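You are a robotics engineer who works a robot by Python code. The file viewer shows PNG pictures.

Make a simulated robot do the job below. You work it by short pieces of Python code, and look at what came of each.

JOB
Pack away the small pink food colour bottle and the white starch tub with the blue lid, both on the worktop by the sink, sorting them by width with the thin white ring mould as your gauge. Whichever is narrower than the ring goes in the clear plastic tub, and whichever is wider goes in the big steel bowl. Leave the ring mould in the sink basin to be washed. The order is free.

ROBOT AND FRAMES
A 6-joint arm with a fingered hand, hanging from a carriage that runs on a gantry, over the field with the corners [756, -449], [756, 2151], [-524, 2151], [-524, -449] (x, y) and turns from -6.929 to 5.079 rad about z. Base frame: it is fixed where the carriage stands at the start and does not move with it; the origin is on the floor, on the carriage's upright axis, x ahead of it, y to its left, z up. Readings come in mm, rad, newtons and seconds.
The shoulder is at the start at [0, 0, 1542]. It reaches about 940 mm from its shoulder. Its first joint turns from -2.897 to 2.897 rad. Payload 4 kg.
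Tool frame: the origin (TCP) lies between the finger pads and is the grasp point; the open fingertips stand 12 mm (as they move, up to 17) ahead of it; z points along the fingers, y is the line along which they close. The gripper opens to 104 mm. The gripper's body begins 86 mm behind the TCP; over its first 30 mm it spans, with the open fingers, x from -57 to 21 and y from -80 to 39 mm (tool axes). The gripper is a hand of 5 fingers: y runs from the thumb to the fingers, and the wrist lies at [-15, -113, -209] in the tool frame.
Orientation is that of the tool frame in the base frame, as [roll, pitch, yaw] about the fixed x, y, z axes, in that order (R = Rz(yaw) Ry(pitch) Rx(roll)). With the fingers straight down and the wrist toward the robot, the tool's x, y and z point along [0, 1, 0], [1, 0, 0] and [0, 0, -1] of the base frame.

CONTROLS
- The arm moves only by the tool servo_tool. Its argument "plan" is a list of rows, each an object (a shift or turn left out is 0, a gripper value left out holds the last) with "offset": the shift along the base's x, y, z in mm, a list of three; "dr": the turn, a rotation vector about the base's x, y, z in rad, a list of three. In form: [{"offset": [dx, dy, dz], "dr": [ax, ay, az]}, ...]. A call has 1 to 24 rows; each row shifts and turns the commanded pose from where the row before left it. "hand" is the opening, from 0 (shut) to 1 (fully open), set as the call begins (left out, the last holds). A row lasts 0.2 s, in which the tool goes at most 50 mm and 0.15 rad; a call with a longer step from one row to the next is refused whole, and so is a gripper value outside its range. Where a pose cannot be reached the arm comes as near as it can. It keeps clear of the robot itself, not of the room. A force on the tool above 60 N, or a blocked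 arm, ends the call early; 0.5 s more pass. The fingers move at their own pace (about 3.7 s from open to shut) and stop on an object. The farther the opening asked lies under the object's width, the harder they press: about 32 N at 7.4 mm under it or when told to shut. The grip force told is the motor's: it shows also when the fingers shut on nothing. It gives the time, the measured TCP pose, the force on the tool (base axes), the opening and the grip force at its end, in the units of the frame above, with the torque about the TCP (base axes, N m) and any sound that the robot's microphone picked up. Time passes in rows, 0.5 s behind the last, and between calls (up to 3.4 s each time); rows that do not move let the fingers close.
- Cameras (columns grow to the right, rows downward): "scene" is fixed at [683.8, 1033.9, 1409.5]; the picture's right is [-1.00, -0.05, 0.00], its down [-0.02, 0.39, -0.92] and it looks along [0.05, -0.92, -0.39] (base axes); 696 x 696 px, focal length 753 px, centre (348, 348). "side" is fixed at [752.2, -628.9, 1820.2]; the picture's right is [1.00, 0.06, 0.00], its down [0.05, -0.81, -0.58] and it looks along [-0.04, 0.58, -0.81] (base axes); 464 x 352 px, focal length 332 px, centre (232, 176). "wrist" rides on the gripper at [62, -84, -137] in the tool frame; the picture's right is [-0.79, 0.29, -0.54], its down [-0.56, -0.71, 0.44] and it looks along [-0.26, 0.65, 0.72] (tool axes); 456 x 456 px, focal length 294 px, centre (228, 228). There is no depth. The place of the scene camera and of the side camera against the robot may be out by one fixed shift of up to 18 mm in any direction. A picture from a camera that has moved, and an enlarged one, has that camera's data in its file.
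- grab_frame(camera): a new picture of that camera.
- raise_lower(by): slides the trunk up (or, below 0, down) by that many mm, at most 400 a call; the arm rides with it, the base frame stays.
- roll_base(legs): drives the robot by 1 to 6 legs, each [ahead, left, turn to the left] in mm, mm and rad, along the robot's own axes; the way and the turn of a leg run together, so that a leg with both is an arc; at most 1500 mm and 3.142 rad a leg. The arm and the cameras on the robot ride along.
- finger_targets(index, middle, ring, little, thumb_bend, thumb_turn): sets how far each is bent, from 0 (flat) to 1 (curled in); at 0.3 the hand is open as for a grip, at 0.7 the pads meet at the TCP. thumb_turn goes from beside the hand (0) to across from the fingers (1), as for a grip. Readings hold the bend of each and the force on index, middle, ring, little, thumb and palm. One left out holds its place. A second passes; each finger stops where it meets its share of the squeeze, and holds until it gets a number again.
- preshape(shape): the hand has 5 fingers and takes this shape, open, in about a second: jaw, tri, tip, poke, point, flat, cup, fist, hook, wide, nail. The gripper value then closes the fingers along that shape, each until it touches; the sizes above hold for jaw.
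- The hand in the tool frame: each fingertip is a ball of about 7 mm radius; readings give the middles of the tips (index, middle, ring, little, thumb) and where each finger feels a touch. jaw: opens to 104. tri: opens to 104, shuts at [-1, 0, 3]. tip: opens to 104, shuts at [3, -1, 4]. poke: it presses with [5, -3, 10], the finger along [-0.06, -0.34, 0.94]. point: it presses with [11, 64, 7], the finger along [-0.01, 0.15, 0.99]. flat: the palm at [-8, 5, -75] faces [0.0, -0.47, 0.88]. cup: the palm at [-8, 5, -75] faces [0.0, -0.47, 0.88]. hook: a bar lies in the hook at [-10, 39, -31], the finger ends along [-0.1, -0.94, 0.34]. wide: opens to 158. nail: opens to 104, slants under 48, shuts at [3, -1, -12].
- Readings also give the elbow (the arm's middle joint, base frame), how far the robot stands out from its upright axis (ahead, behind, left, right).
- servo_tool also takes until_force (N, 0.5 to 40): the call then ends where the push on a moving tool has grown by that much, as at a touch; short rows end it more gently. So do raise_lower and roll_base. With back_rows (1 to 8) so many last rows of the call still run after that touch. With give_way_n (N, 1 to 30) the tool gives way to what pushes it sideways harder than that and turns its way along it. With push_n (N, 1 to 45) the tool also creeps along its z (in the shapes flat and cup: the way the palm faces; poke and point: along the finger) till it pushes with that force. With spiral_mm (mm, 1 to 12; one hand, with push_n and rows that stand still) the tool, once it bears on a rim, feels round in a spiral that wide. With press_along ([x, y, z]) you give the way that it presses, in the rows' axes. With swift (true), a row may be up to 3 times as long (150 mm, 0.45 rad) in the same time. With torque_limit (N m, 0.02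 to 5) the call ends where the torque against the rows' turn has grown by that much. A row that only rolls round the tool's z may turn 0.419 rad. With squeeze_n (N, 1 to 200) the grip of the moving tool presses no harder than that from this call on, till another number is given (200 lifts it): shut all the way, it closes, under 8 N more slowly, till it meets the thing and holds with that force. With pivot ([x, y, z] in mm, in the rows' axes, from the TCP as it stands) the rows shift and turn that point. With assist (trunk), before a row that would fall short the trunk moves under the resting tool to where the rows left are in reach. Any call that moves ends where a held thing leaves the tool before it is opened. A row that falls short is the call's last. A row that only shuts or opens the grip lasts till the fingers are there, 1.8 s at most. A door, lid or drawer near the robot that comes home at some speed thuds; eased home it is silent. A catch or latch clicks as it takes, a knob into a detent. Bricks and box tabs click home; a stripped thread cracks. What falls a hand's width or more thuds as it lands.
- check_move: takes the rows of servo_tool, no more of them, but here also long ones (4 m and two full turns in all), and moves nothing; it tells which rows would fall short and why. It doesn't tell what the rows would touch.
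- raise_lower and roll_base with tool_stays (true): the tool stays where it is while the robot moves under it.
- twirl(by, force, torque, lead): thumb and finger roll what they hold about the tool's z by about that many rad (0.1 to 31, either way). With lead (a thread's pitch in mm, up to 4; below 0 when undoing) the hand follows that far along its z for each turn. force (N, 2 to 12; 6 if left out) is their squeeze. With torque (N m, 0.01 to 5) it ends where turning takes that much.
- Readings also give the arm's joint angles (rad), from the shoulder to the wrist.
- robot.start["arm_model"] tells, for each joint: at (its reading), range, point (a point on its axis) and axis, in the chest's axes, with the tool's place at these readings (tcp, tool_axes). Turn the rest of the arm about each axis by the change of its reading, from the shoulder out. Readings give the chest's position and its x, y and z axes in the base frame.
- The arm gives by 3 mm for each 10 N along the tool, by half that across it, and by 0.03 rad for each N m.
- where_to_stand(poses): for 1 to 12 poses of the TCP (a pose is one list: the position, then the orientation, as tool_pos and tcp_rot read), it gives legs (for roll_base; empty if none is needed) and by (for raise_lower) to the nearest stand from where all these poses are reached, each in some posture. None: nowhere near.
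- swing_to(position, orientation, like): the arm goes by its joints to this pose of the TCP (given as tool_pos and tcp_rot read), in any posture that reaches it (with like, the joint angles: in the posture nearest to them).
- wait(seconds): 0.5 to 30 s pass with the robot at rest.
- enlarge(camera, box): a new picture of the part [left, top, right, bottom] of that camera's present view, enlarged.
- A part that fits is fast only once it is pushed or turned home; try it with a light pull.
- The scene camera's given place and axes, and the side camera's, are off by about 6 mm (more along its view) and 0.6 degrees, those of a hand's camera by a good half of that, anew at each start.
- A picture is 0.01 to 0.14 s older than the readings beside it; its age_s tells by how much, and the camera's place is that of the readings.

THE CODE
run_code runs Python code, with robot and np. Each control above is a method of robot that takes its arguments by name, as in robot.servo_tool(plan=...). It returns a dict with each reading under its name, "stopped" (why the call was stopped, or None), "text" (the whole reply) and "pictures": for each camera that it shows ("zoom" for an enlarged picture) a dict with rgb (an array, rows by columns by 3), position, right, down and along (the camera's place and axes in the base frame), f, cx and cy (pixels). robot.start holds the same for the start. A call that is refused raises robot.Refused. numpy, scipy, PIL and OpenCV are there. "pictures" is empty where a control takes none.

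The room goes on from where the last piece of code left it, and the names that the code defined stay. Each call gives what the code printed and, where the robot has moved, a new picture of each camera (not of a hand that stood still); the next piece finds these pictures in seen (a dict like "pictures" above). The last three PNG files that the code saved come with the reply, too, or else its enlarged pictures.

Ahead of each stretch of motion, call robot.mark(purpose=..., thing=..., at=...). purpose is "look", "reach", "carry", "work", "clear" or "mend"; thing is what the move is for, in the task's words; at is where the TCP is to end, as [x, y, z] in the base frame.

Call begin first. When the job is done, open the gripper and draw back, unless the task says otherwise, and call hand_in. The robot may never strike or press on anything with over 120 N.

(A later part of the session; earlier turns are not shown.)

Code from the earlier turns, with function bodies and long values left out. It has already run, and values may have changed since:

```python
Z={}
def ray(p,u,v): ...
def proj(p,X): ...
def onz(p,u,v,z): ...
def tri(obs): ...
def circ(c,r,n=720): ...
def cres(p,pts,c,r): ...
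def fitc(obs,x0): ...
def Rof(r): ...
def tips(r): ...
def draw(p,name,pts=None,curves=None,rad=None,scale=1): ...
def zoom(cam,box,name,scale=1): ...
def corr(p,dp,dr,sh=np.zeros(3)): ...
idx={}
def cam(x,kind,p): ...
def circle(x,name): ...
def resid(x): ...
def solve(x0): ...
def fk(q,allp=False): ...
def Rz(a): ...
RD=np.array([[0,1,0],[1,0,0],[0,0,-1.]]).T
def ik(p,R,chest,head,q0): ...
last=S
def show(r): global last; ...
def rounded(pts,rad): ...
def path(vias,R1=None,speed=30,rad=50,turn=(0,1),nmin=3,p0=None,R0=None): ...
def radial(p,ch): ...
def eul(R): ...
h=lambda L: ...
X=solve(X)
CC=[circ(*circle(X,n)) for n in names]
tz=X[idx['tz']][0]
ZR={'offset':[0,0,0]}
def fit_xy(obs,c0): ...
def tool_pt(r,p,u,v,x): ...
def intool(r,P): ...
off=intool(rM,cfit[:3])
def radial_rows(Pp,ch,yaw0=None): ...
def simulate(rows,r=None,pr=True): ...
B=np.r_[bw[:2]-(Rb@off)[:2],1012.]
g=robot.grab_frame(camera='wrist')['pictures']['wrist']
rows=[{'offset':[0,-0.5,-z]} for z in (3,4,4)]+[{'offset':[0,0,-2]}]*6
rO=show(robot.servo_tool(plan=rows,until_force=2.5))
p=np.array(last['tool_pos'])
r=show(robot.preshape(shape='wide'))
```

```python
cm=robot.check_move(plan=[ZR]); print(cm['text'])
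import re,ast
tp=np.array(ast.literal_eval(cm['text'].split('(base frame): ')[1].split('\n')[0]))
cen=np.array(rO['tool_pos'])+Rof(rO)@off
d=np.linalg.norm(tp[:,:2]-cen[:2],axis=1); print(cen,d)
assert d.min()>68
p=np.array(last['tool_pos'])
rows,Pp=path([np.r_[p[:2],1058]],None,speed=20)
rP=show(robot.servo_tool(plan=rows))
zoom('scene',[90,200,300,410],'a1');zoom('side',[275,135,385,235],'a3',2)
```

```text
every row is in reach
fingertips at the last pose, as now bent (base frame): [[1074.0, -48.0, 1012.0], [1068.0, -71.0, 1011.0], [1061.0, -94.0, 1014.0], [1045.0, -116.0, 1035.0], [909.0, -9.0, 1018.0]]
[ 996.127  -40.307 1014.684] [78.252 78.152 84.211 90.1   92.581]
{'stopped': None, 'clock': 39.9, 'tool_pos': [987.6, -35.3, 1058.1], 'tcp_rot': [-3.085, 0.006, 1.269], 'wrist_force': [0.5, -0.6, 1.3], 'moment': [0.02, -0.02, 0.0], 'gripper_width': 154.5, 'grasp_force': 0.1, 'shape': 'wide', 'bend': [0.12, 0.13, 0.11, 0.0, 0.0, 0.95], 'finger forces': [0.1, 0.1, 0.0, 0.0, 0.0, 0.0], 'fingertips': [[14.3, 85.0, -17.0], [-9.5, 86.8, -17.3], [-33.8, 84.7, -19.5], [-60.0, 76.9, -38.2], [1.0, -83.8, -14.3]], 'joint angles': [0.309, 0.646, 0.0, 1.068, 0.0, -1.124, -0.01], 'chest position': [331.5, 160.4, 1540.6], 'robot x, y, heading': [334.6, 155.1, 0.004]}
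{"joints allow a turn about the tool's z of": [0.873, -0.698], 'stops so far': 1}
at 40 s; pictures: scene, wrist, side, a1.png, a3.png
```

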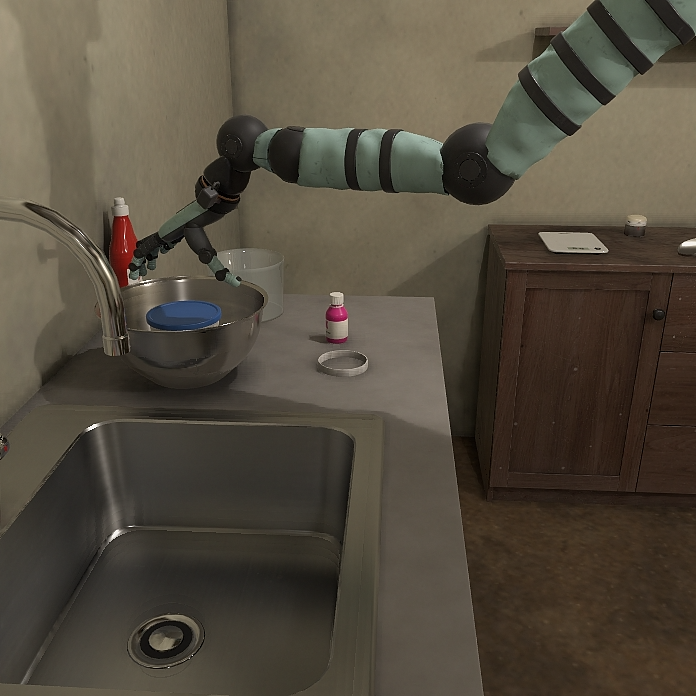

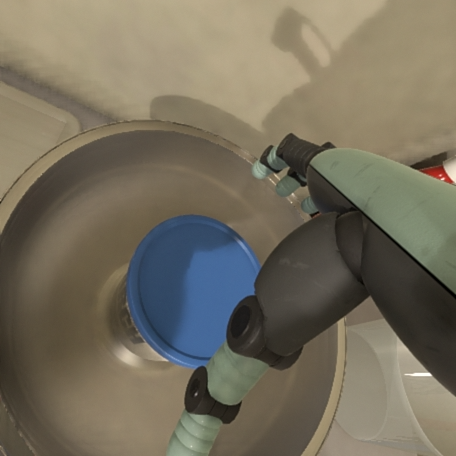

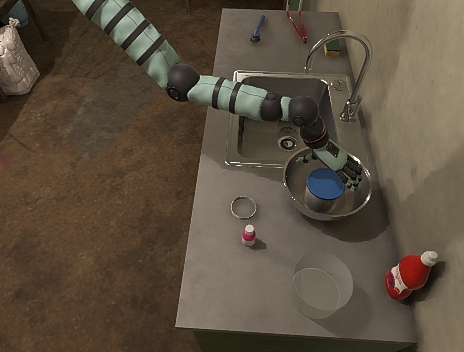

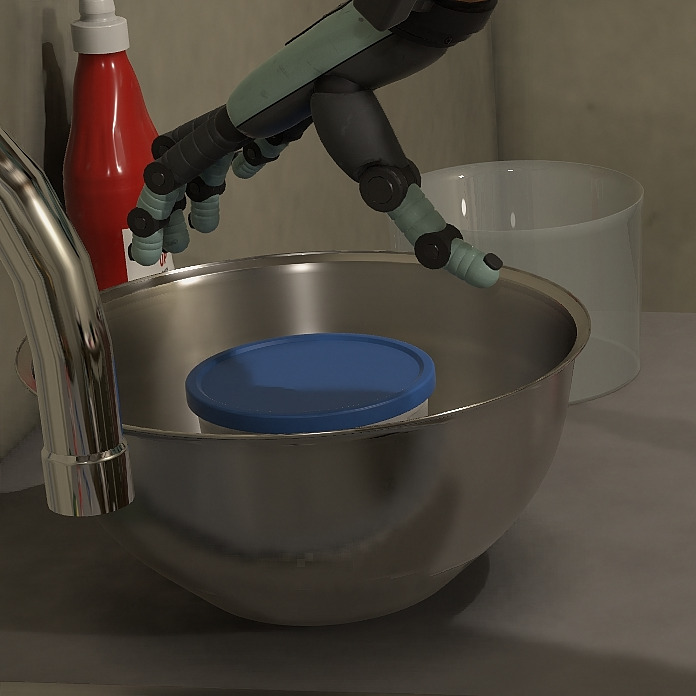

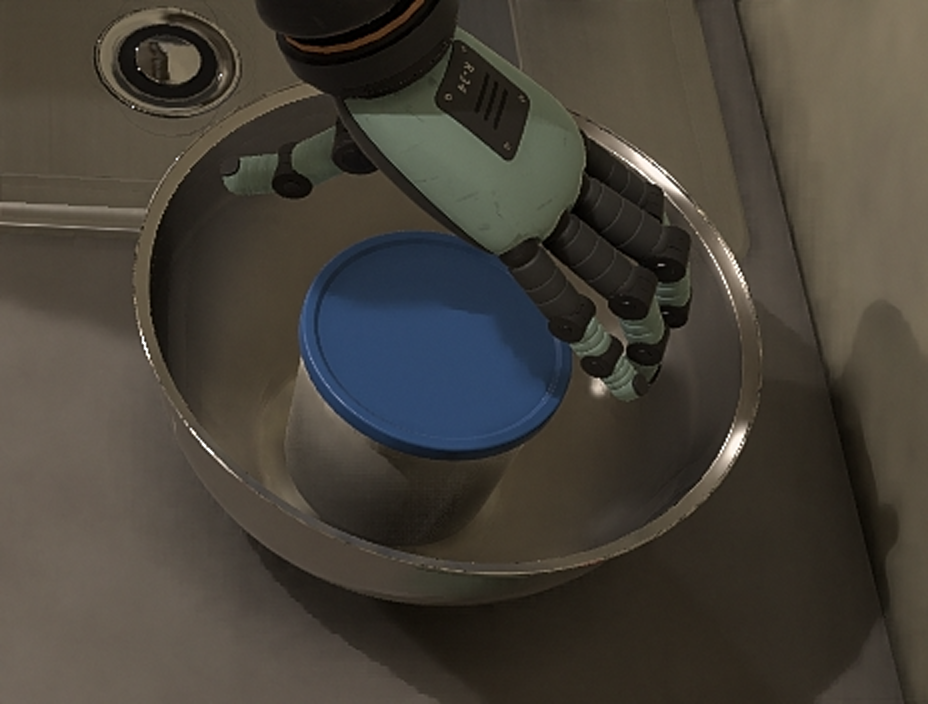

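```python
bt=X[idx['bot']]; ch=np.array(last['chest position'])
yaw=radial(bt[:2],ch); Rg=Rz(yaw)@RD
G=np.r_[bt[:2],tz+79]-Rg@np.array([-1,0,3.7]); print(G,yaw)
robot.mark(purpose='reach',thing='small pink food colour bottle',at=[float(v) for v in G])
r=show(robot.preshape(shape='tri'))
rows,Pp=path([[930,-80,1082],np.r_[G[:2],1078],np.r_[G[:2],1024]],Rg,speed=34,rad=[50,45],turn=(0,0.85))
simulate(rows)
cm=robot.check_move(plan=rows); print(cm['text']); assert 'every row is in reach' in cm['text']
rQ=show(robot.servo_tool(plan=rows,hand=0.46))
zoom('scene',[285,235,401,351],'a1');zoom('wrist',[120,200,320,400],'a2',2)
draw(cam(X,'scene',Z['a1']),'a1',tips(rQ),rad=7,curves=CC[2:4]);draw(cam(X,'wrist',Z['a2']),'a2',tips(rQ),rad=7,curves=CC[:4],scale=2)
print(intool(rQ,np.r_[bt[:2],tz+79]))
```

```text
[ 773.777 -198.713  993.087] -0.7100808372663097
{'stopped': None, 'clock': 40.8, 'tool_pos': [987.6, -35.4, 1058.1], 'tcp_rot': [-3.085, 0.006, 1.267], 'wrist_force': [0.5, -0.5, -1.3], 'moment': [0.03, 0.01, -0.02], 'gripper_width': 96.9, 'grasp_force': 0.1, 'shape': 'tri', 'bend': [0.28, 0.27, 0.92, 0.93, 0.34, 0.98], 'finger forces': [0.0, 0.0, 0.0, 0.1, 0.0, 0.0], 'fingertips': [[10.9, 62.8, 0.1], [-10.0, 63.5, 1.3], [-26.1, -6.6, -49.4], [-41.3, -9.6, -56.0], [-0.2, -60.1, 1.5]], 'joint angles': [0.309, 0.646, 0.0, 1.068, 0.002, -1.124, -0.01], 'chest position': [331.5, 160.4, 1540.6], 'robot x, y, heading': [334.6, 155.1, 0.004]}
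{'stops so far': 1}
[ 983.  -39. 1060.] [ 0.32  0.64  0.    1.09  0.01 -1.14 -0.01] 0.0
[ 970.  -49. 1065.] [ 0.33  0.6   0.    1.17  0.02 -1.18 -0.02] 0.0
[ 951.  -64. 1073.] [ 0.36  0.56  0.    1.26  0.05 -1.22 -0.03] 0.0
[ 927.  -82. 1078.] [ 0.39  0.51  0.    1.36  0.08 -1.27 -0.05] 0.0
[ 903. -100. 1081.] [ 0.43  0.47  0.    1.44  0.11 -1.29 -0.08] 0.0
[ 879. -119. 1081.] [ 0.47  0.43  0.    1.5   0.14 -1.31 -0.09] 0.0
[ 855. -137. 1080.] [ 0.51  0.39  0.    1.56  0.15 -1.32 -0.1 ] 0.0
[ 831. -155. 1079.] [ 0.56  0.36  0.    1.61  0.15 -1.33 -0.1 ] 0.0
[ 807. -174. 1079.] [ 0.61  0.33  0.    1.65  0.13 -1.33 -0.09] 0.0
[ 785. -190. 1069.] [ 0.66  0.29  0.    1.66  0.1  -1.31 -0.06] 0.0
[ 775. -198. 1047.] [ 0.7   0.27  0.    1.62  0.01 -1.25 -0.01] 0.0
[ 774. -199. 1030.] [ 0.71  0.26  0.    1.58  0.01 -1.2  -0.  ] 0.0
[ 774. -199. 1024.] [ 0.71  0.26  0.    1.57  0.   -1.18 -0.  ] 0.0
every row is in reach
fingertips at the last pose, as now bent (base frame): [[825.0, -228.0, 1021.0], [813.0, -245.0, 1021.0], [752.0, -214.0, 1079.0], [739.0, -224.0, 1085.0], [729.0, -159.0, 1023.0]]
{'stopped': None, 'clock': 44.3, 'tool_pos': [773.5, -197.9, 1024.5], 'tcp_rot': [-3.14, -0.003, 0.862], 'wrist_force': [-0.4, -0.1, -1.0], 'moment': [0.01, 0.01, -0.01], 'gripper_width': 47.8, 'grasp_force': 0.1, 'shape': 'tri', 'bend': [0.51, 0.52, 0.95, 0.96, 0.52, 1.0], 'finger forces': [0.1, 0.1, 0.0, 0.1, 0.0, 0.1], 'fingertips': [[8.5, 31.2, 4.1], [-10.1, 30.7, 3.2], [-26.3, -7.0, -55.0], [-42.5, -10.1, -61.2], [0.2, -31.8, 3.9]], 'joint angles': [0.707, 0.258, 0.0, 1.571, -0.005, -1.185, 0.009], 'chest position': [331.4, 160.5, 1540.6], 'robot x, y, heading': [334.6, 155.2, 0.004]}
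{"joints allow a turn about the tool's z of": [0.0, 0.0], 'stops so far': 1}
[-1.542  0.794 35.107]
at 44 s; pictures: scene, wrist, side, a1.png, a2.png
```

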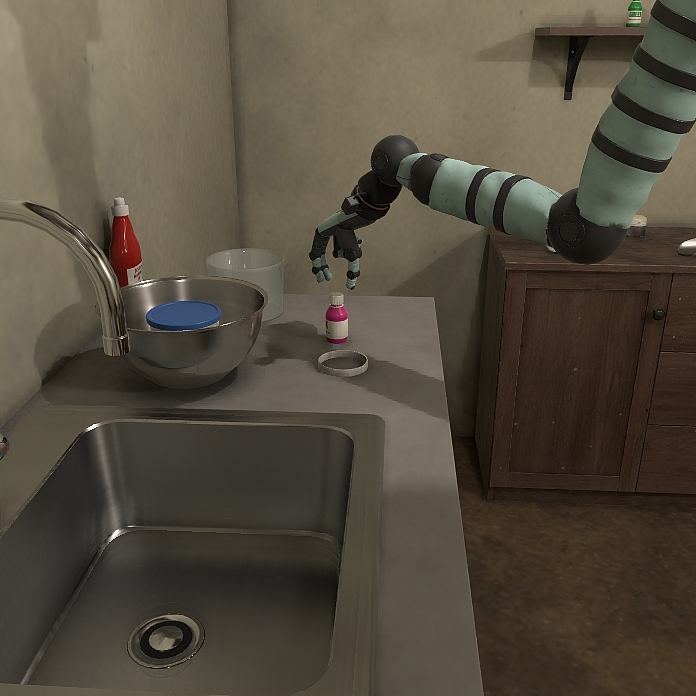

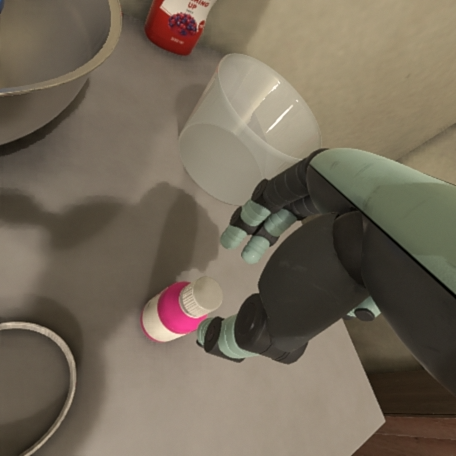

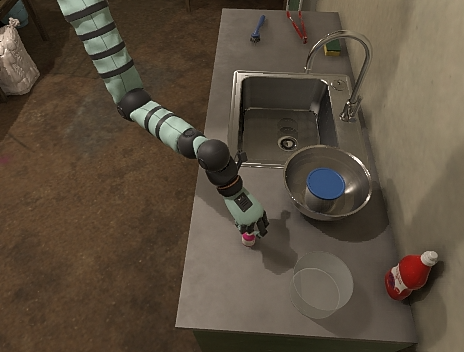

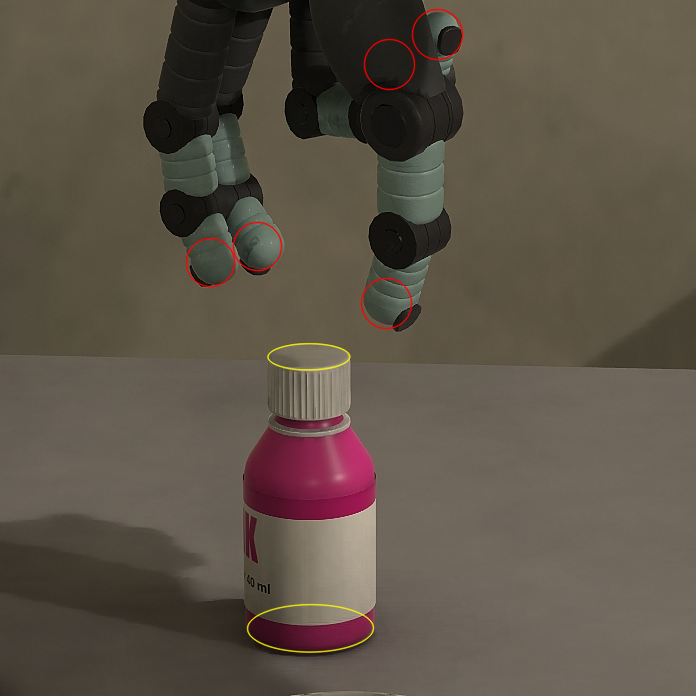

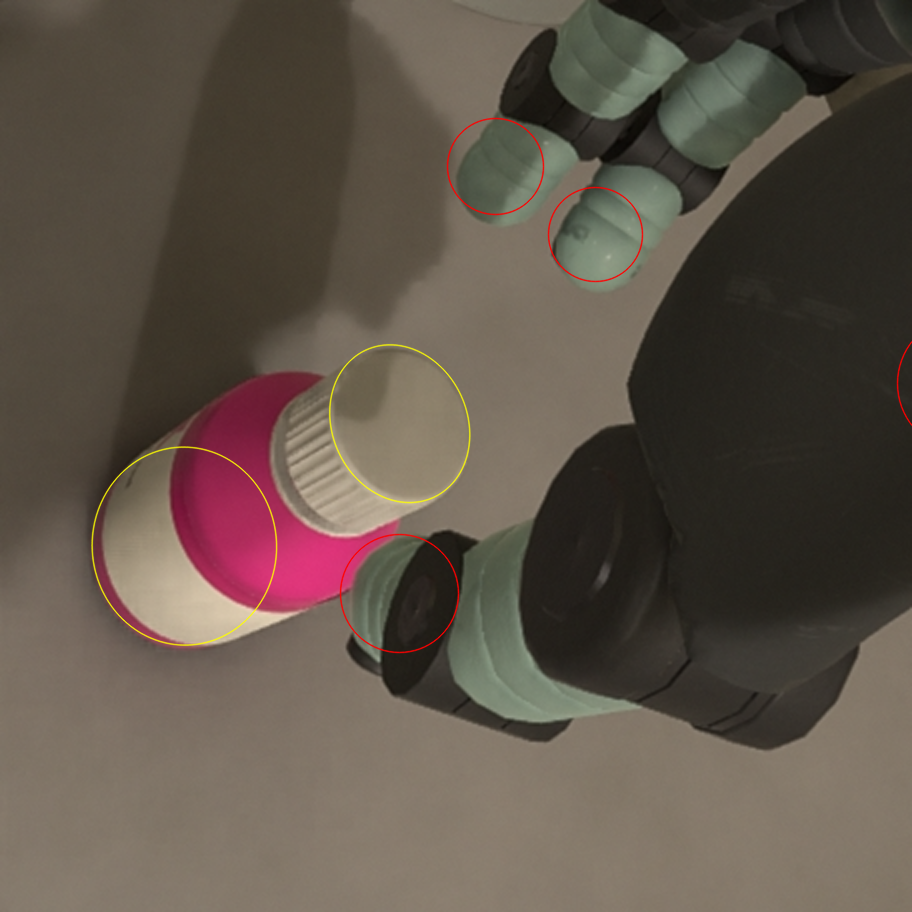

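```python
zoom('wrist',[0,310,146,456],'r1',2); draw(cam(X,'wrist',Z['r1']),'r1',curves=CC[:2],scale=2)
rows,Pp=path([G],Rg,speed=12)
r=show(robot.servo_tool(plan=rows,hand=0.37))
print(intool(r,np.r_[bt[:2],tz+79]))
assert np.linalg.norm(intool(r,np.r_[bt[:2],tz+79])-[-1,0,3.7])<3
rR=show(robot.servo_tool(plan=[ZR]*2,hand=0,squeeze_n=12))
zoom('scene',[285,245,401,361],'a1');zoom('wrist',[120,200,320,400],'a2',2)
```

```text
{'stopped': None, 'clock': 45.6, 'tool_pos': [774.8, -199.9, 993.3], 'tcp_rot': [3.14, 0.004, 0.863], 'wrist_force': [-0.1, 0.7, -0.2], 'moment': [0.01, 0.02, -0.03], 'gripper_width': 38.2, 'grasp_force': 0.0, 'shape': 'tri', 'bend': [0.56, 0.55, 0.95, 0.96, 0.56, 1.0], 'finger forces': [0.0, 0.0, 0.0, 0.1, 0.0, 0.0], 'fingertips': [[8.4, 25.8, 4.2], [-10.4, 26.0, 3.0], [-26.3, -7.0, -55.0], [-42.0, -9.8, -61.7], [0.2, -26.7, 3.4]], 'joint angles': [0.703, 0.25, 0.0, 1.484, 0.012, -1.084, -0.009], 'chest position': [331.5, 160.4, 1540.6], 'robot x, y, heading': [334.6, 155.1, 0.004]}
{"joints allow a turn about the tool's z of": [1.396, -1.222], 'stops so far': 1}
[-0.747 -1.557  3.913]
{'stopped': None, 'clock': 47.7, 'tool_pos': [774.7, -199.9, 993.1], 'tcp_rot': [3.14, 0.004, 0.863], 'wrist_force': [-0.6, 0.0, 0.4], 'moment': [0.0, -0.03, 0.01], 'gripper_width': 15.8, 'grasp_force': 10.0, 'shape': 'tri', 'bend': [0.64, 0.66, 1.0, 1.0, 0.63, 1.0], 'finger forces': [6.1, 3.9, 0.0, 0.0, 9.8, 0.0], 'fingertips': [[7.4, 14.8, 3.5], [-9.6, 13.2, 3.7], [-26.1, -7.5, -62.5], [-41.6, -10.2, -68.0], [0.2, -17.4, 3.2]], 'joint angles': [0.703, 0.25, 0.0, 1.484, 0.012, -1.082, -0.007], 'chest position': [331.5, 160.4, 1540.6], 'robot x, y, heading': [334.6, 155.1, 0.004]}
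{'mean force': [-0.14, 0.03, 0.03], 'touch': [[4.3, 10.2, 4.7], [-6.8, 9.5, 3.5], None, None, [1.1, -11.8, 3.6]], "joints allow a turn about the tool's z of": [1.396, -1.222], 'stops so far': 1}
at 48 s; pictures: scene, wrist, side, r1.png, a1.png, a2.png
```

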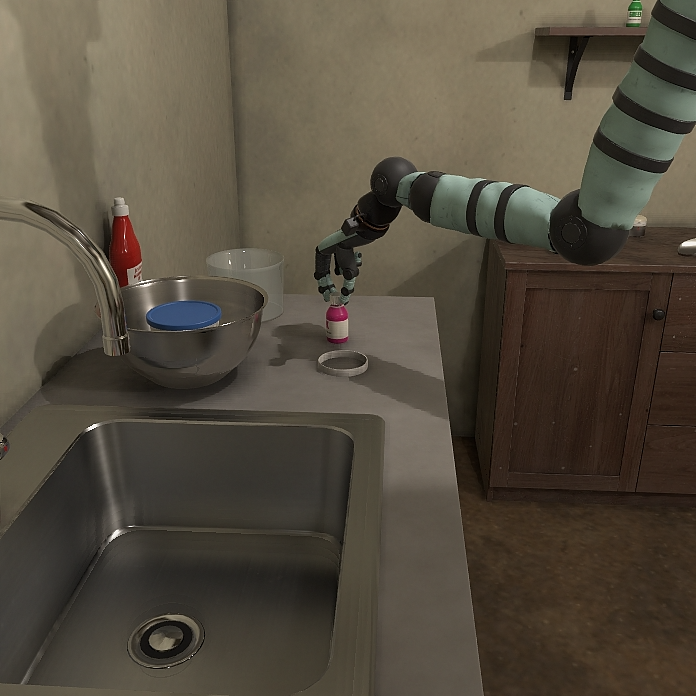

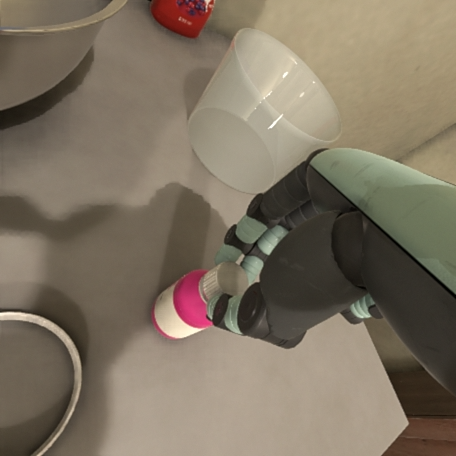

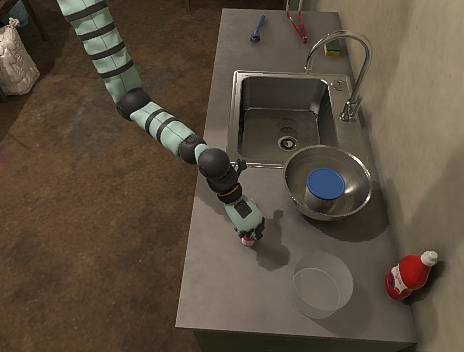

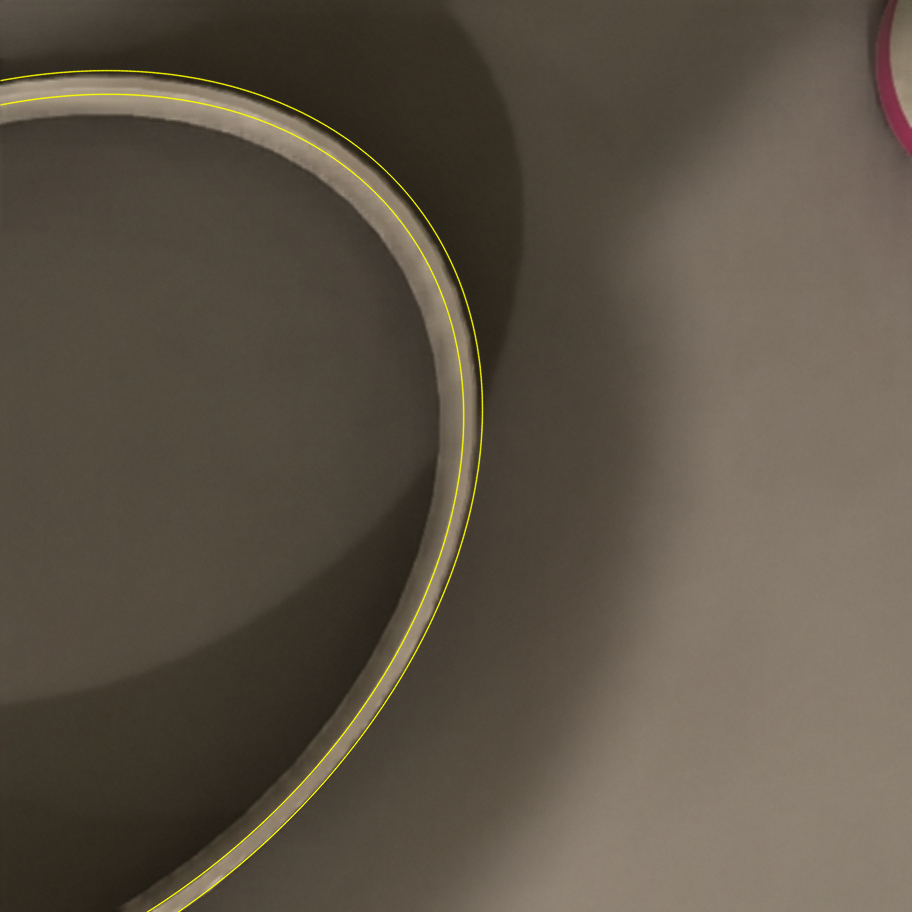

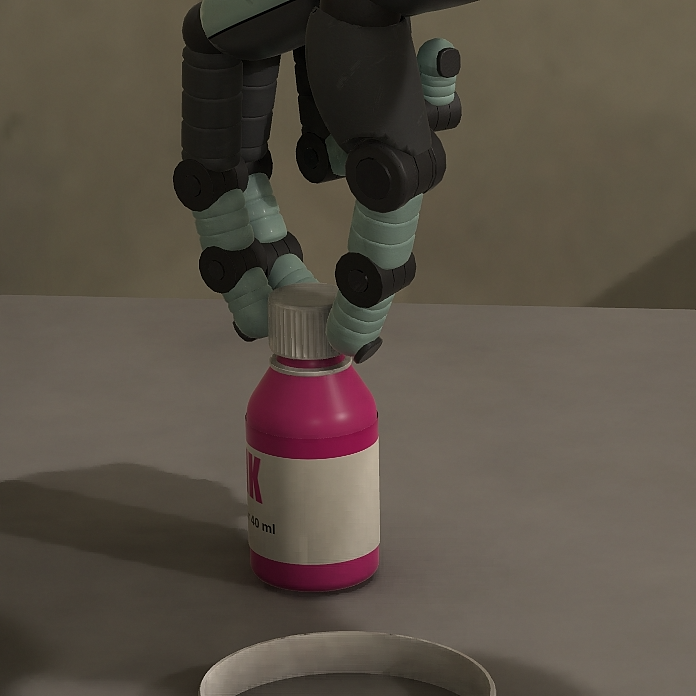

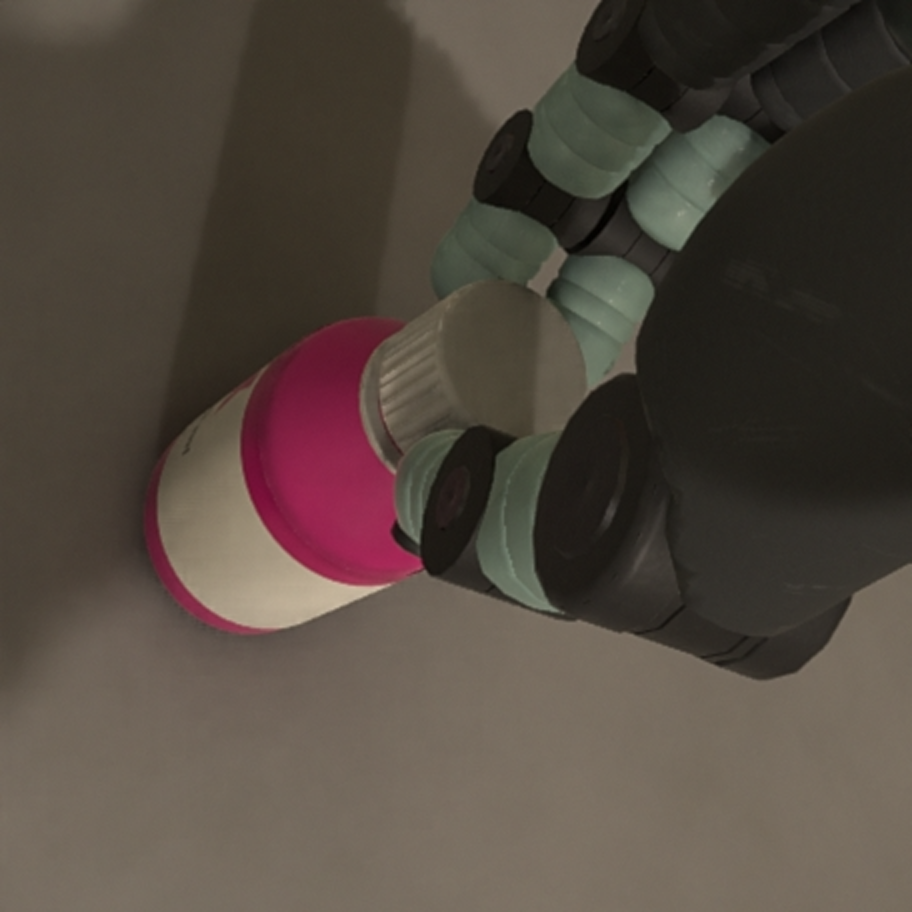

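```python
ct=X[idx['tub']]
robot.mark(purpose='carry',thing='small pink food colour bottle',at=[float(ct[0]),float(ct[1]),996.])
rS=show(robot.servo_tool(plan=[{'offset':[0,0,z]} for z in (2,4,5,4)]))
zoom('scene',[285,245,401,361],'a1');zoom('wrist',[120,200,320,400],'a2',2)
```

```text
{'stopped': None, 'clock': 49.0, 'tool_pos': [774.8, -200.2, 1006.7], 'tcp_rot': [3.14, 0.004, 0.863], 'wrist_force': [-0.6, -0.6, 0.0], 'moment': [0.02, 0.03, -0.04], 'gripper_width': 13.7, 'grasp_force': 11.8, 'shape': 'tri', 'bend': [0.64, 0.65, 1.0, 1.0, 0.63, 1.0], 'finger forces': [6.9, 4.8, 0.0, 0.0, 11.4, 0.0], 'fingertips': [[7.4, 14.8, 3.5], [-9.6, 13.2, 3.7], [-26.8, -3.6, -66.2], [-43.4, -7.6, -70.1], [0.2, -17.4, 3.2]], 'joint angles': [0.702, 0.253, 0.0, 1.524, 0.016, -1.127, -0.01], 'chest position': [331.5, 160.5, 1540.6], 'robot x, y, heading': [334.6, 155.1, 0.004]}
{'touch': [[5.4, 10.7, 4.3], [-7.8, 9.5, 3.6], None, None, [-0.1, -11.7, 3.6]], "joints allow a turn about the tool's z of": [1.396, -1.396], 'stops so far': 1}
at 49 s; pictures: scene, wrist, side, a1.png, a2.png
```

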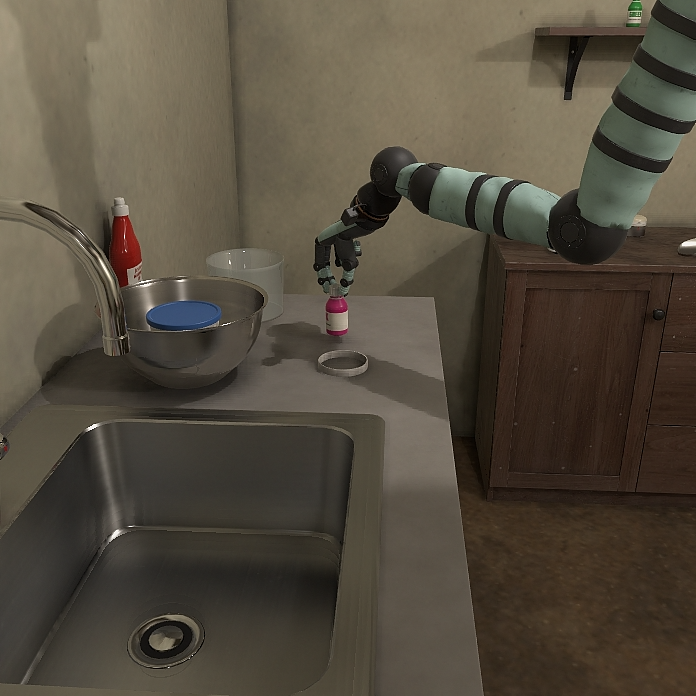

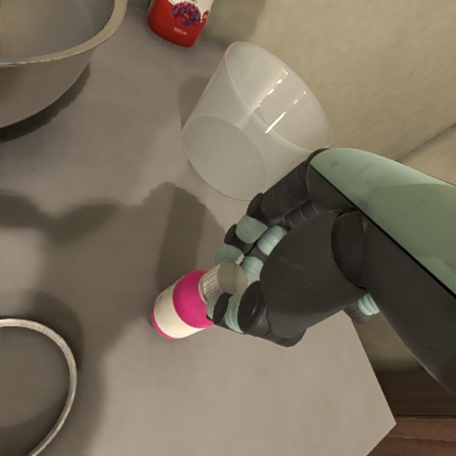

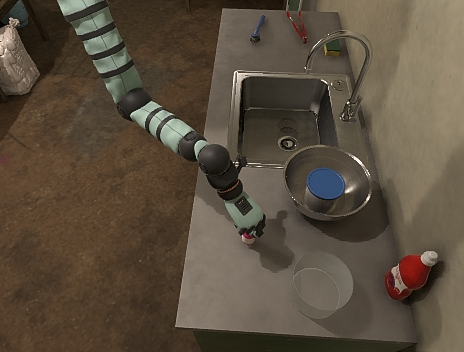

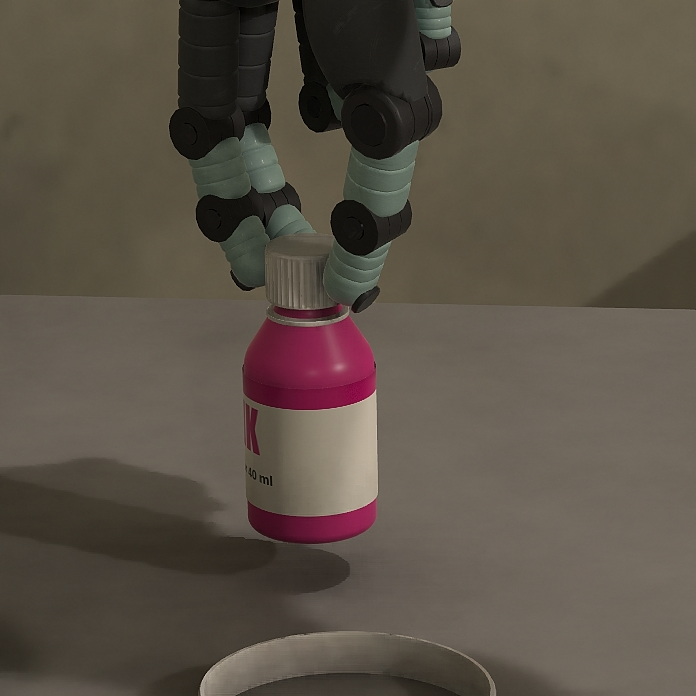

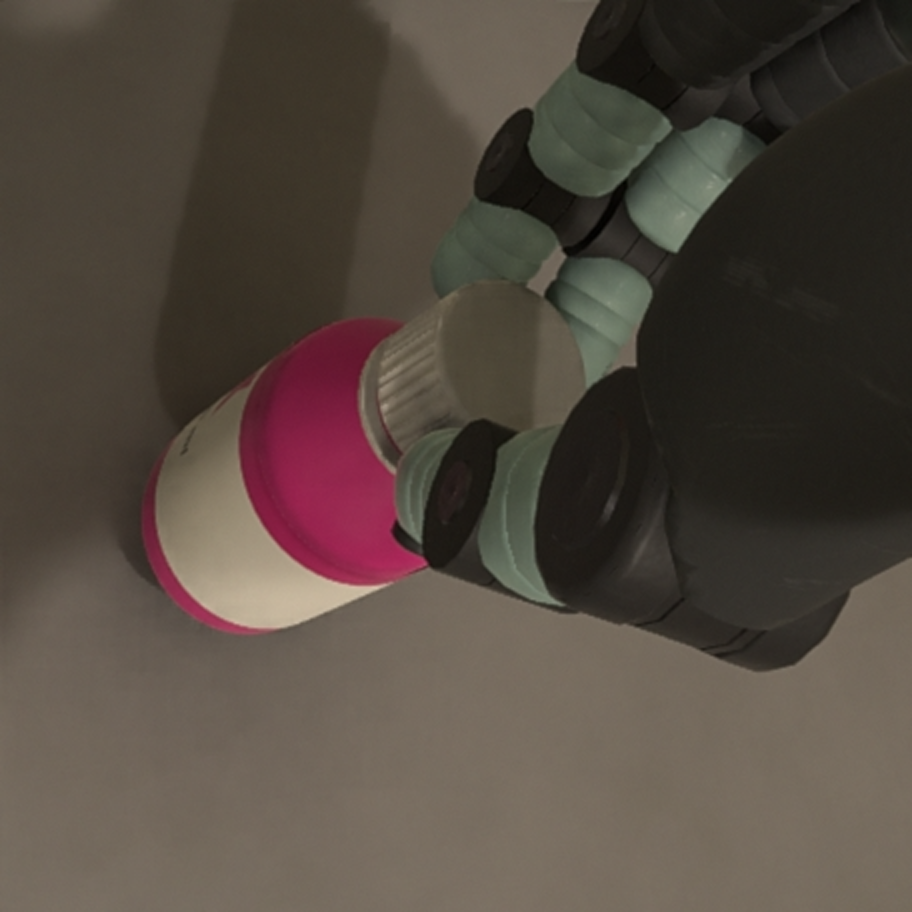

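```python
dB=np.array([85.,-55.,0])
Tt=np.r_[ct[:2],1122]+10*Rg[:,0]
A=Tt-dB; yaw=radial(A,ch); Rt=Rz(yaw)@RD
p=np.array(last['tool_pos'])
rows,Pp=path([p+0.4*(A-p)+[0,0,28],A],Rt,speed=28,rad=70)
simulate(rows)
cm=robot.check_move(plan=rows); assert 'every row is in reach' in cm['text']
r=show(robot.servo_tool(plan=rows)); assert not r['stopped'] and r['grasp_force']>8
rT=show(robot.roll_base(legs=[[85,-55,0]]))
zoom('scene',[180,170,350,340],'a1');g=robot.grab_frame(camera='wrist')['pictures']['wrist'];draw(cam(X,'wrist',g),'a2',curves=CC[9:11],scale=2)
print(Tt)
```

```text
[ 778. -203. 1013.] [ 0.71  0.27  0.    1.52  0.01 -1.14 -0.01] 0.0
[ 787. -209. 1028.] [ 0.7   0.31  0.    1.51  0.01 -1.17 -0.01] 0.0
[ 799. -218. 1047.] [ 0.7   0.36  0.    1.5   0.01 -1.21 -0.01] 0.0
[ 813. -227. 1065.] [ 0.7   0.41  0.    1.47  0.01 -1.24 -0.01] 0.0
[ 828. -238. 1082.] [ 0.7   0.47  0.    1.43  0.01 -1.25 -0.01] 0.0
[ 844. -250. 1097.] [ 0.7   0.53  0.    1.37  0.   -1.25 -0.  ] 0.0
[ 861. -262. 1110.] [ 0.7   0.6   0.    1.29  0.   -1.25 -0.  ] 0.0
[ 874. -271. 1119.] [ 0.69  0.66  0.    1.22  0.   -1.23 -0.  ] 0.0
[ 879. -275. 1122.] [ 0.69  0.68  0.    1.19 -0.   -1.22  0.  ] 0.0
{'stopped': None, 'clock': 51.3, 'tool_pos': [879.1, -274.9, 1123.5], 'tcp_rot': [3.138, 0.001, 0.869], 'wrist_force': [-0.3, -0.5, -0.6], 'moment': [-0.01, -0.02, -0.04], 'gripper_width': 13.7, 'grasp_force': 11.7, 'shape': 'tri', 'bend': [0.64, 0.65, 1.0, 1.0, 0.64, 1.0], 'finger forces': [6.8, 4.9, 0.0, 0.1, 11.3, 0.0], 'fingertips': [[7.4, 14.8, 3.5], [-9.6, 13.2, 3.7], [-26.8, -3.6, -66.2], [-43.4, -7.6, -70.1], [0.2, -17.4, 3.2]], 'joint angles': [0.684, 0.674, 0.0, 1.203, 0.035, -1.227, -0.021], 'chest position': [331.4, 160.5, 1540.6], 'robot x, y, heading': [334.6, 155.2, 0.004]}
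{'touch': [[6.5, 11.3, 3.6], [-7.3, 9.5, 3.8], None, None, [-0.3, -11.9, 2.7]], "joints allow a turn about the tool's z of": [0.0, 0.0], 'stops so far': 1}
{'stopped': None, 'clock': 55.1, 'tool_pos': [964.7, -328.9, 1124.0], 'tcp_rot': [3.139, 0.002, 0.871], 'wrist_force': [0.3, 0.5, -0.2], 'moment': [0.01, -0.02, 0.0], 'gripper_width': 15.1, 'grasp_force': 12.3, 'shape': 'tri', 'bend': [0.64, 0.66, 1.0, 1.0, 0.63, 1.0], 'finger forces': [7.3, 4.5, 0.1, 0.1, 11.2, 0.0], 'fingertips': [[7.4, 14.8, 3.5], [-9.6, 13.2, 3.7], [-26.8, -3.6, -66.2], [-43.4, -7.6, -70.1], [0.2, -17.4, 3.2]], 'joint angles': [0.684, 0.672, 0.0, 1.203, 0.035, -1.227, -0.021], 'chest position': [417.0, 103.5, 1541.9], 'robot x, y, heading': [415.2, 102.8, 0.002]}
{'touch': [[6.0, 9.8, 4.1], [-7.0, 9.6, 4.2], None, None, [-0.2, -11.8, 3.3]], 'stops so far': 1}
[ 964.257 -330.056 1122.   ]
at 55 s; pictures: scene, wrist, side, a1.png, a2.png
```

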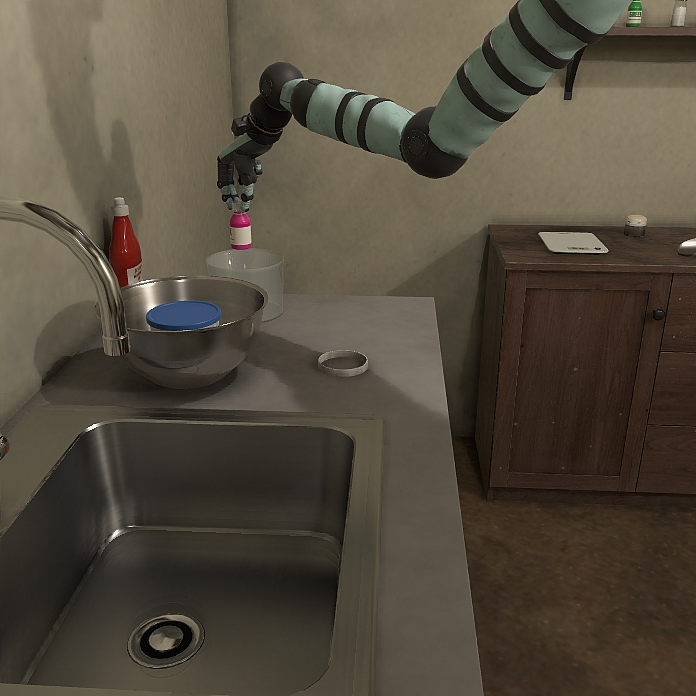

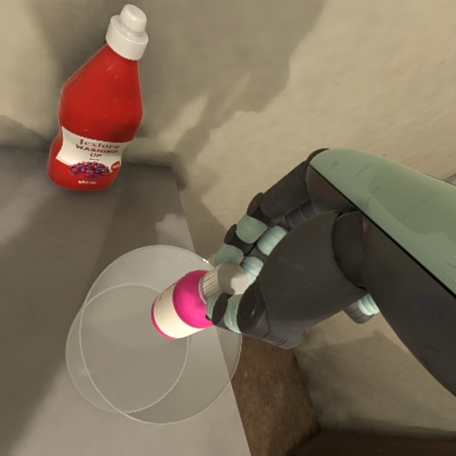

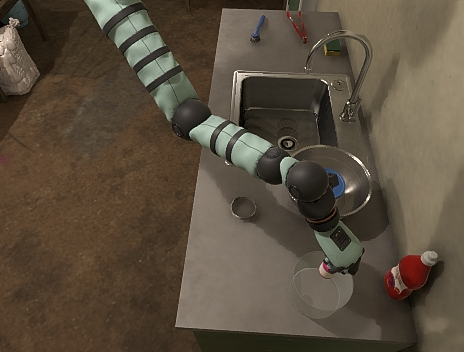

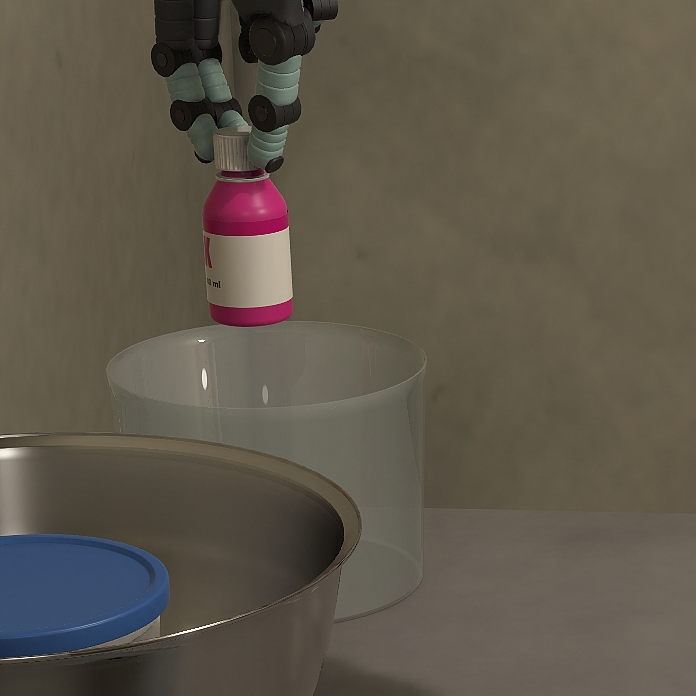

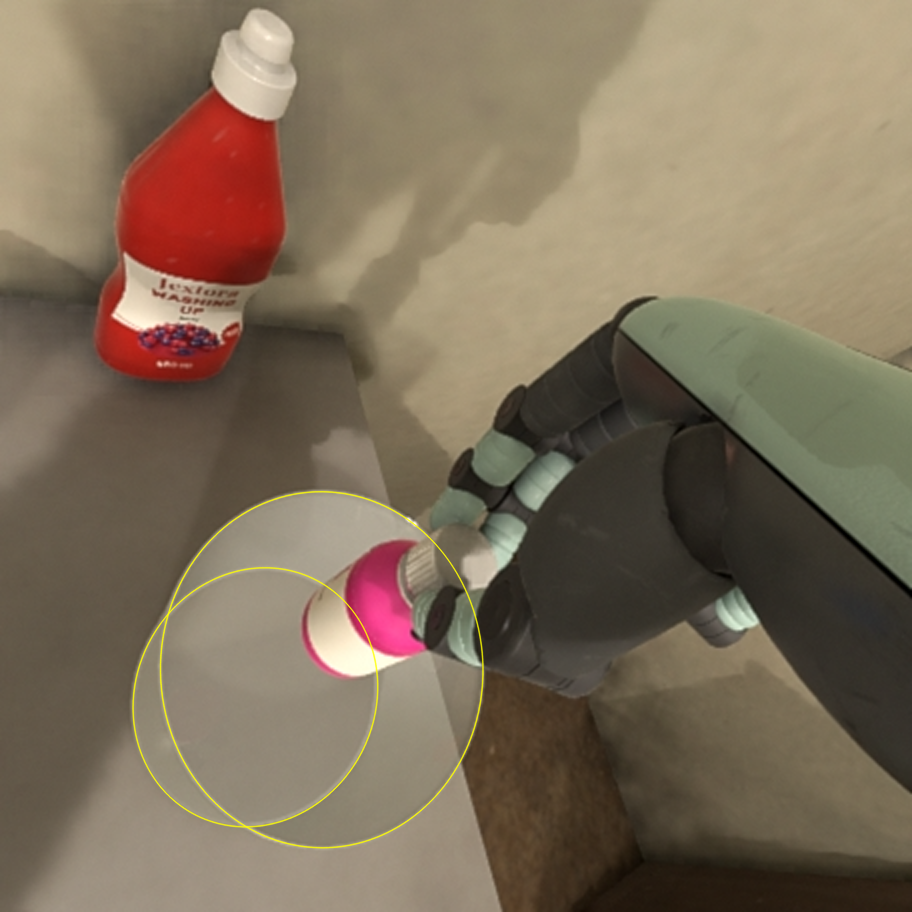

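```python
rows,Pp=path([np.r_[Tt[:2]-2*Rg[:2,0],1003]],None,speed=26)
cm=robot.check_move(plan=rows+[{'offset':[0,0,-12]}]); assert 'every row is in reach' in cm['text'],cm['text']
r=show(robot.servo_tool(plan=rows)); assert not r['stopped']
rU=show(robot.servo_tool(plan=[{'offset':[0,0,-z]} for z in (2.5,2.5,2,1.5,1.5,1.5,1.5)],until_force=2))
zoom('side',[275,240,375,330],'a3',2);zoom('wrist',[120,200,320,400],'a2',2);zoom('scene',[180,200,320,340],'a1')
```

```text
{'stopped': None, 'clock': 56.9, 'tool_pos': [961.5, -331.6, 1001.2], 'tcp_rot': [3.141, 0.002, 0.871], 'wrist_force': [-0.2, -0.3, 0.0], 'moment': [0.0, 0.03, 0.02], 'gripper_width': 15.1, 'grasp_force': 11.6, 'shape': 'tri', 'bend': [0.64, 0.66, 1.0, 1.0, 0.63, 1.0], 'finger forces': [7.4, 4.5, 0.0, 0.0, 11.2, 0.0], 'fingertips': [[7.4, 14.8, 3.5], [-9.6, 13.2, 3.7], [-26.8, -3.6, -66.2], [-43.4, -7.6, -70.1], [0.2, -17.4, 3.2]], 'joint angles': [0.693, 0.674, 0.0, 0.827, 0.01, -0.852, -0.002], 'chest position': [416.8, 103.6, 1541.9], 'robot x, y, heading': [415.0, 102.9, 0.002]}
{'touch': [[4.8, 9.4, 4.3], [-7.0, 9.1, 4.4], None, None, [-0.2, -11.8, 2.7]], "joints allow a turn about the tool's z of": [0.698, -0.524], 'stops so far': 1}
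{'stopped': "stopped in row 4: the force on the tool changed by as much as was asked; the commanded pose now lies on the row's line, as far along as the tool got", 'clock': 58.3, 'tool_pos': [964.0, -331.5, 997.0], 'tcp_rot': [3.139, 0.002, 0.871], 'wrist_force': [-0.3, 0.5, 0.1], 'moment': [0.01, 0.03, 0.02], 'gripper_width': 14.9, 'grasp_force': 12.3, 'shape': 'tri', 'bend': [0.65, 0.66, 1.0, 1.0, 0.62, 1.0], 'finger forces': [6.9, 5.0, 0.0, 0.0, 11.4, 0.1], 'fingertips': [[7.1, 14.2, 4.2], [-9.6, 13.2, 3.7], [-26.8, -3.6, -66.2], [-43.4, -7.6, -70.1], [-1.1, -17.0, 3.0]], 'joint angles': [0.693, 0.681, 0.0, 0.798, 0.01, -0.829, -0.002], 'chest position': [416.8, 103.6, 1541.9], 'robot x, y, heading': [415.0, 102.9, 0.002]}
{'touch': [[4.7, 10.4, 4.1], [-7.4, 8.6, 4.5], None, None, [-1.0, -11.5, 2.7]], "joints allow a turn about the tool's z of": [0.524, -0.524], 'stops so far': 1, 'stopped in row 4': "the force on the tool changed by as much as was asked; the commanded pose now lies on the row's line, as far along as the tool got"}
at 58 s; pictures: scene, wrist, side, a3.png, a2.png, a1.png
```

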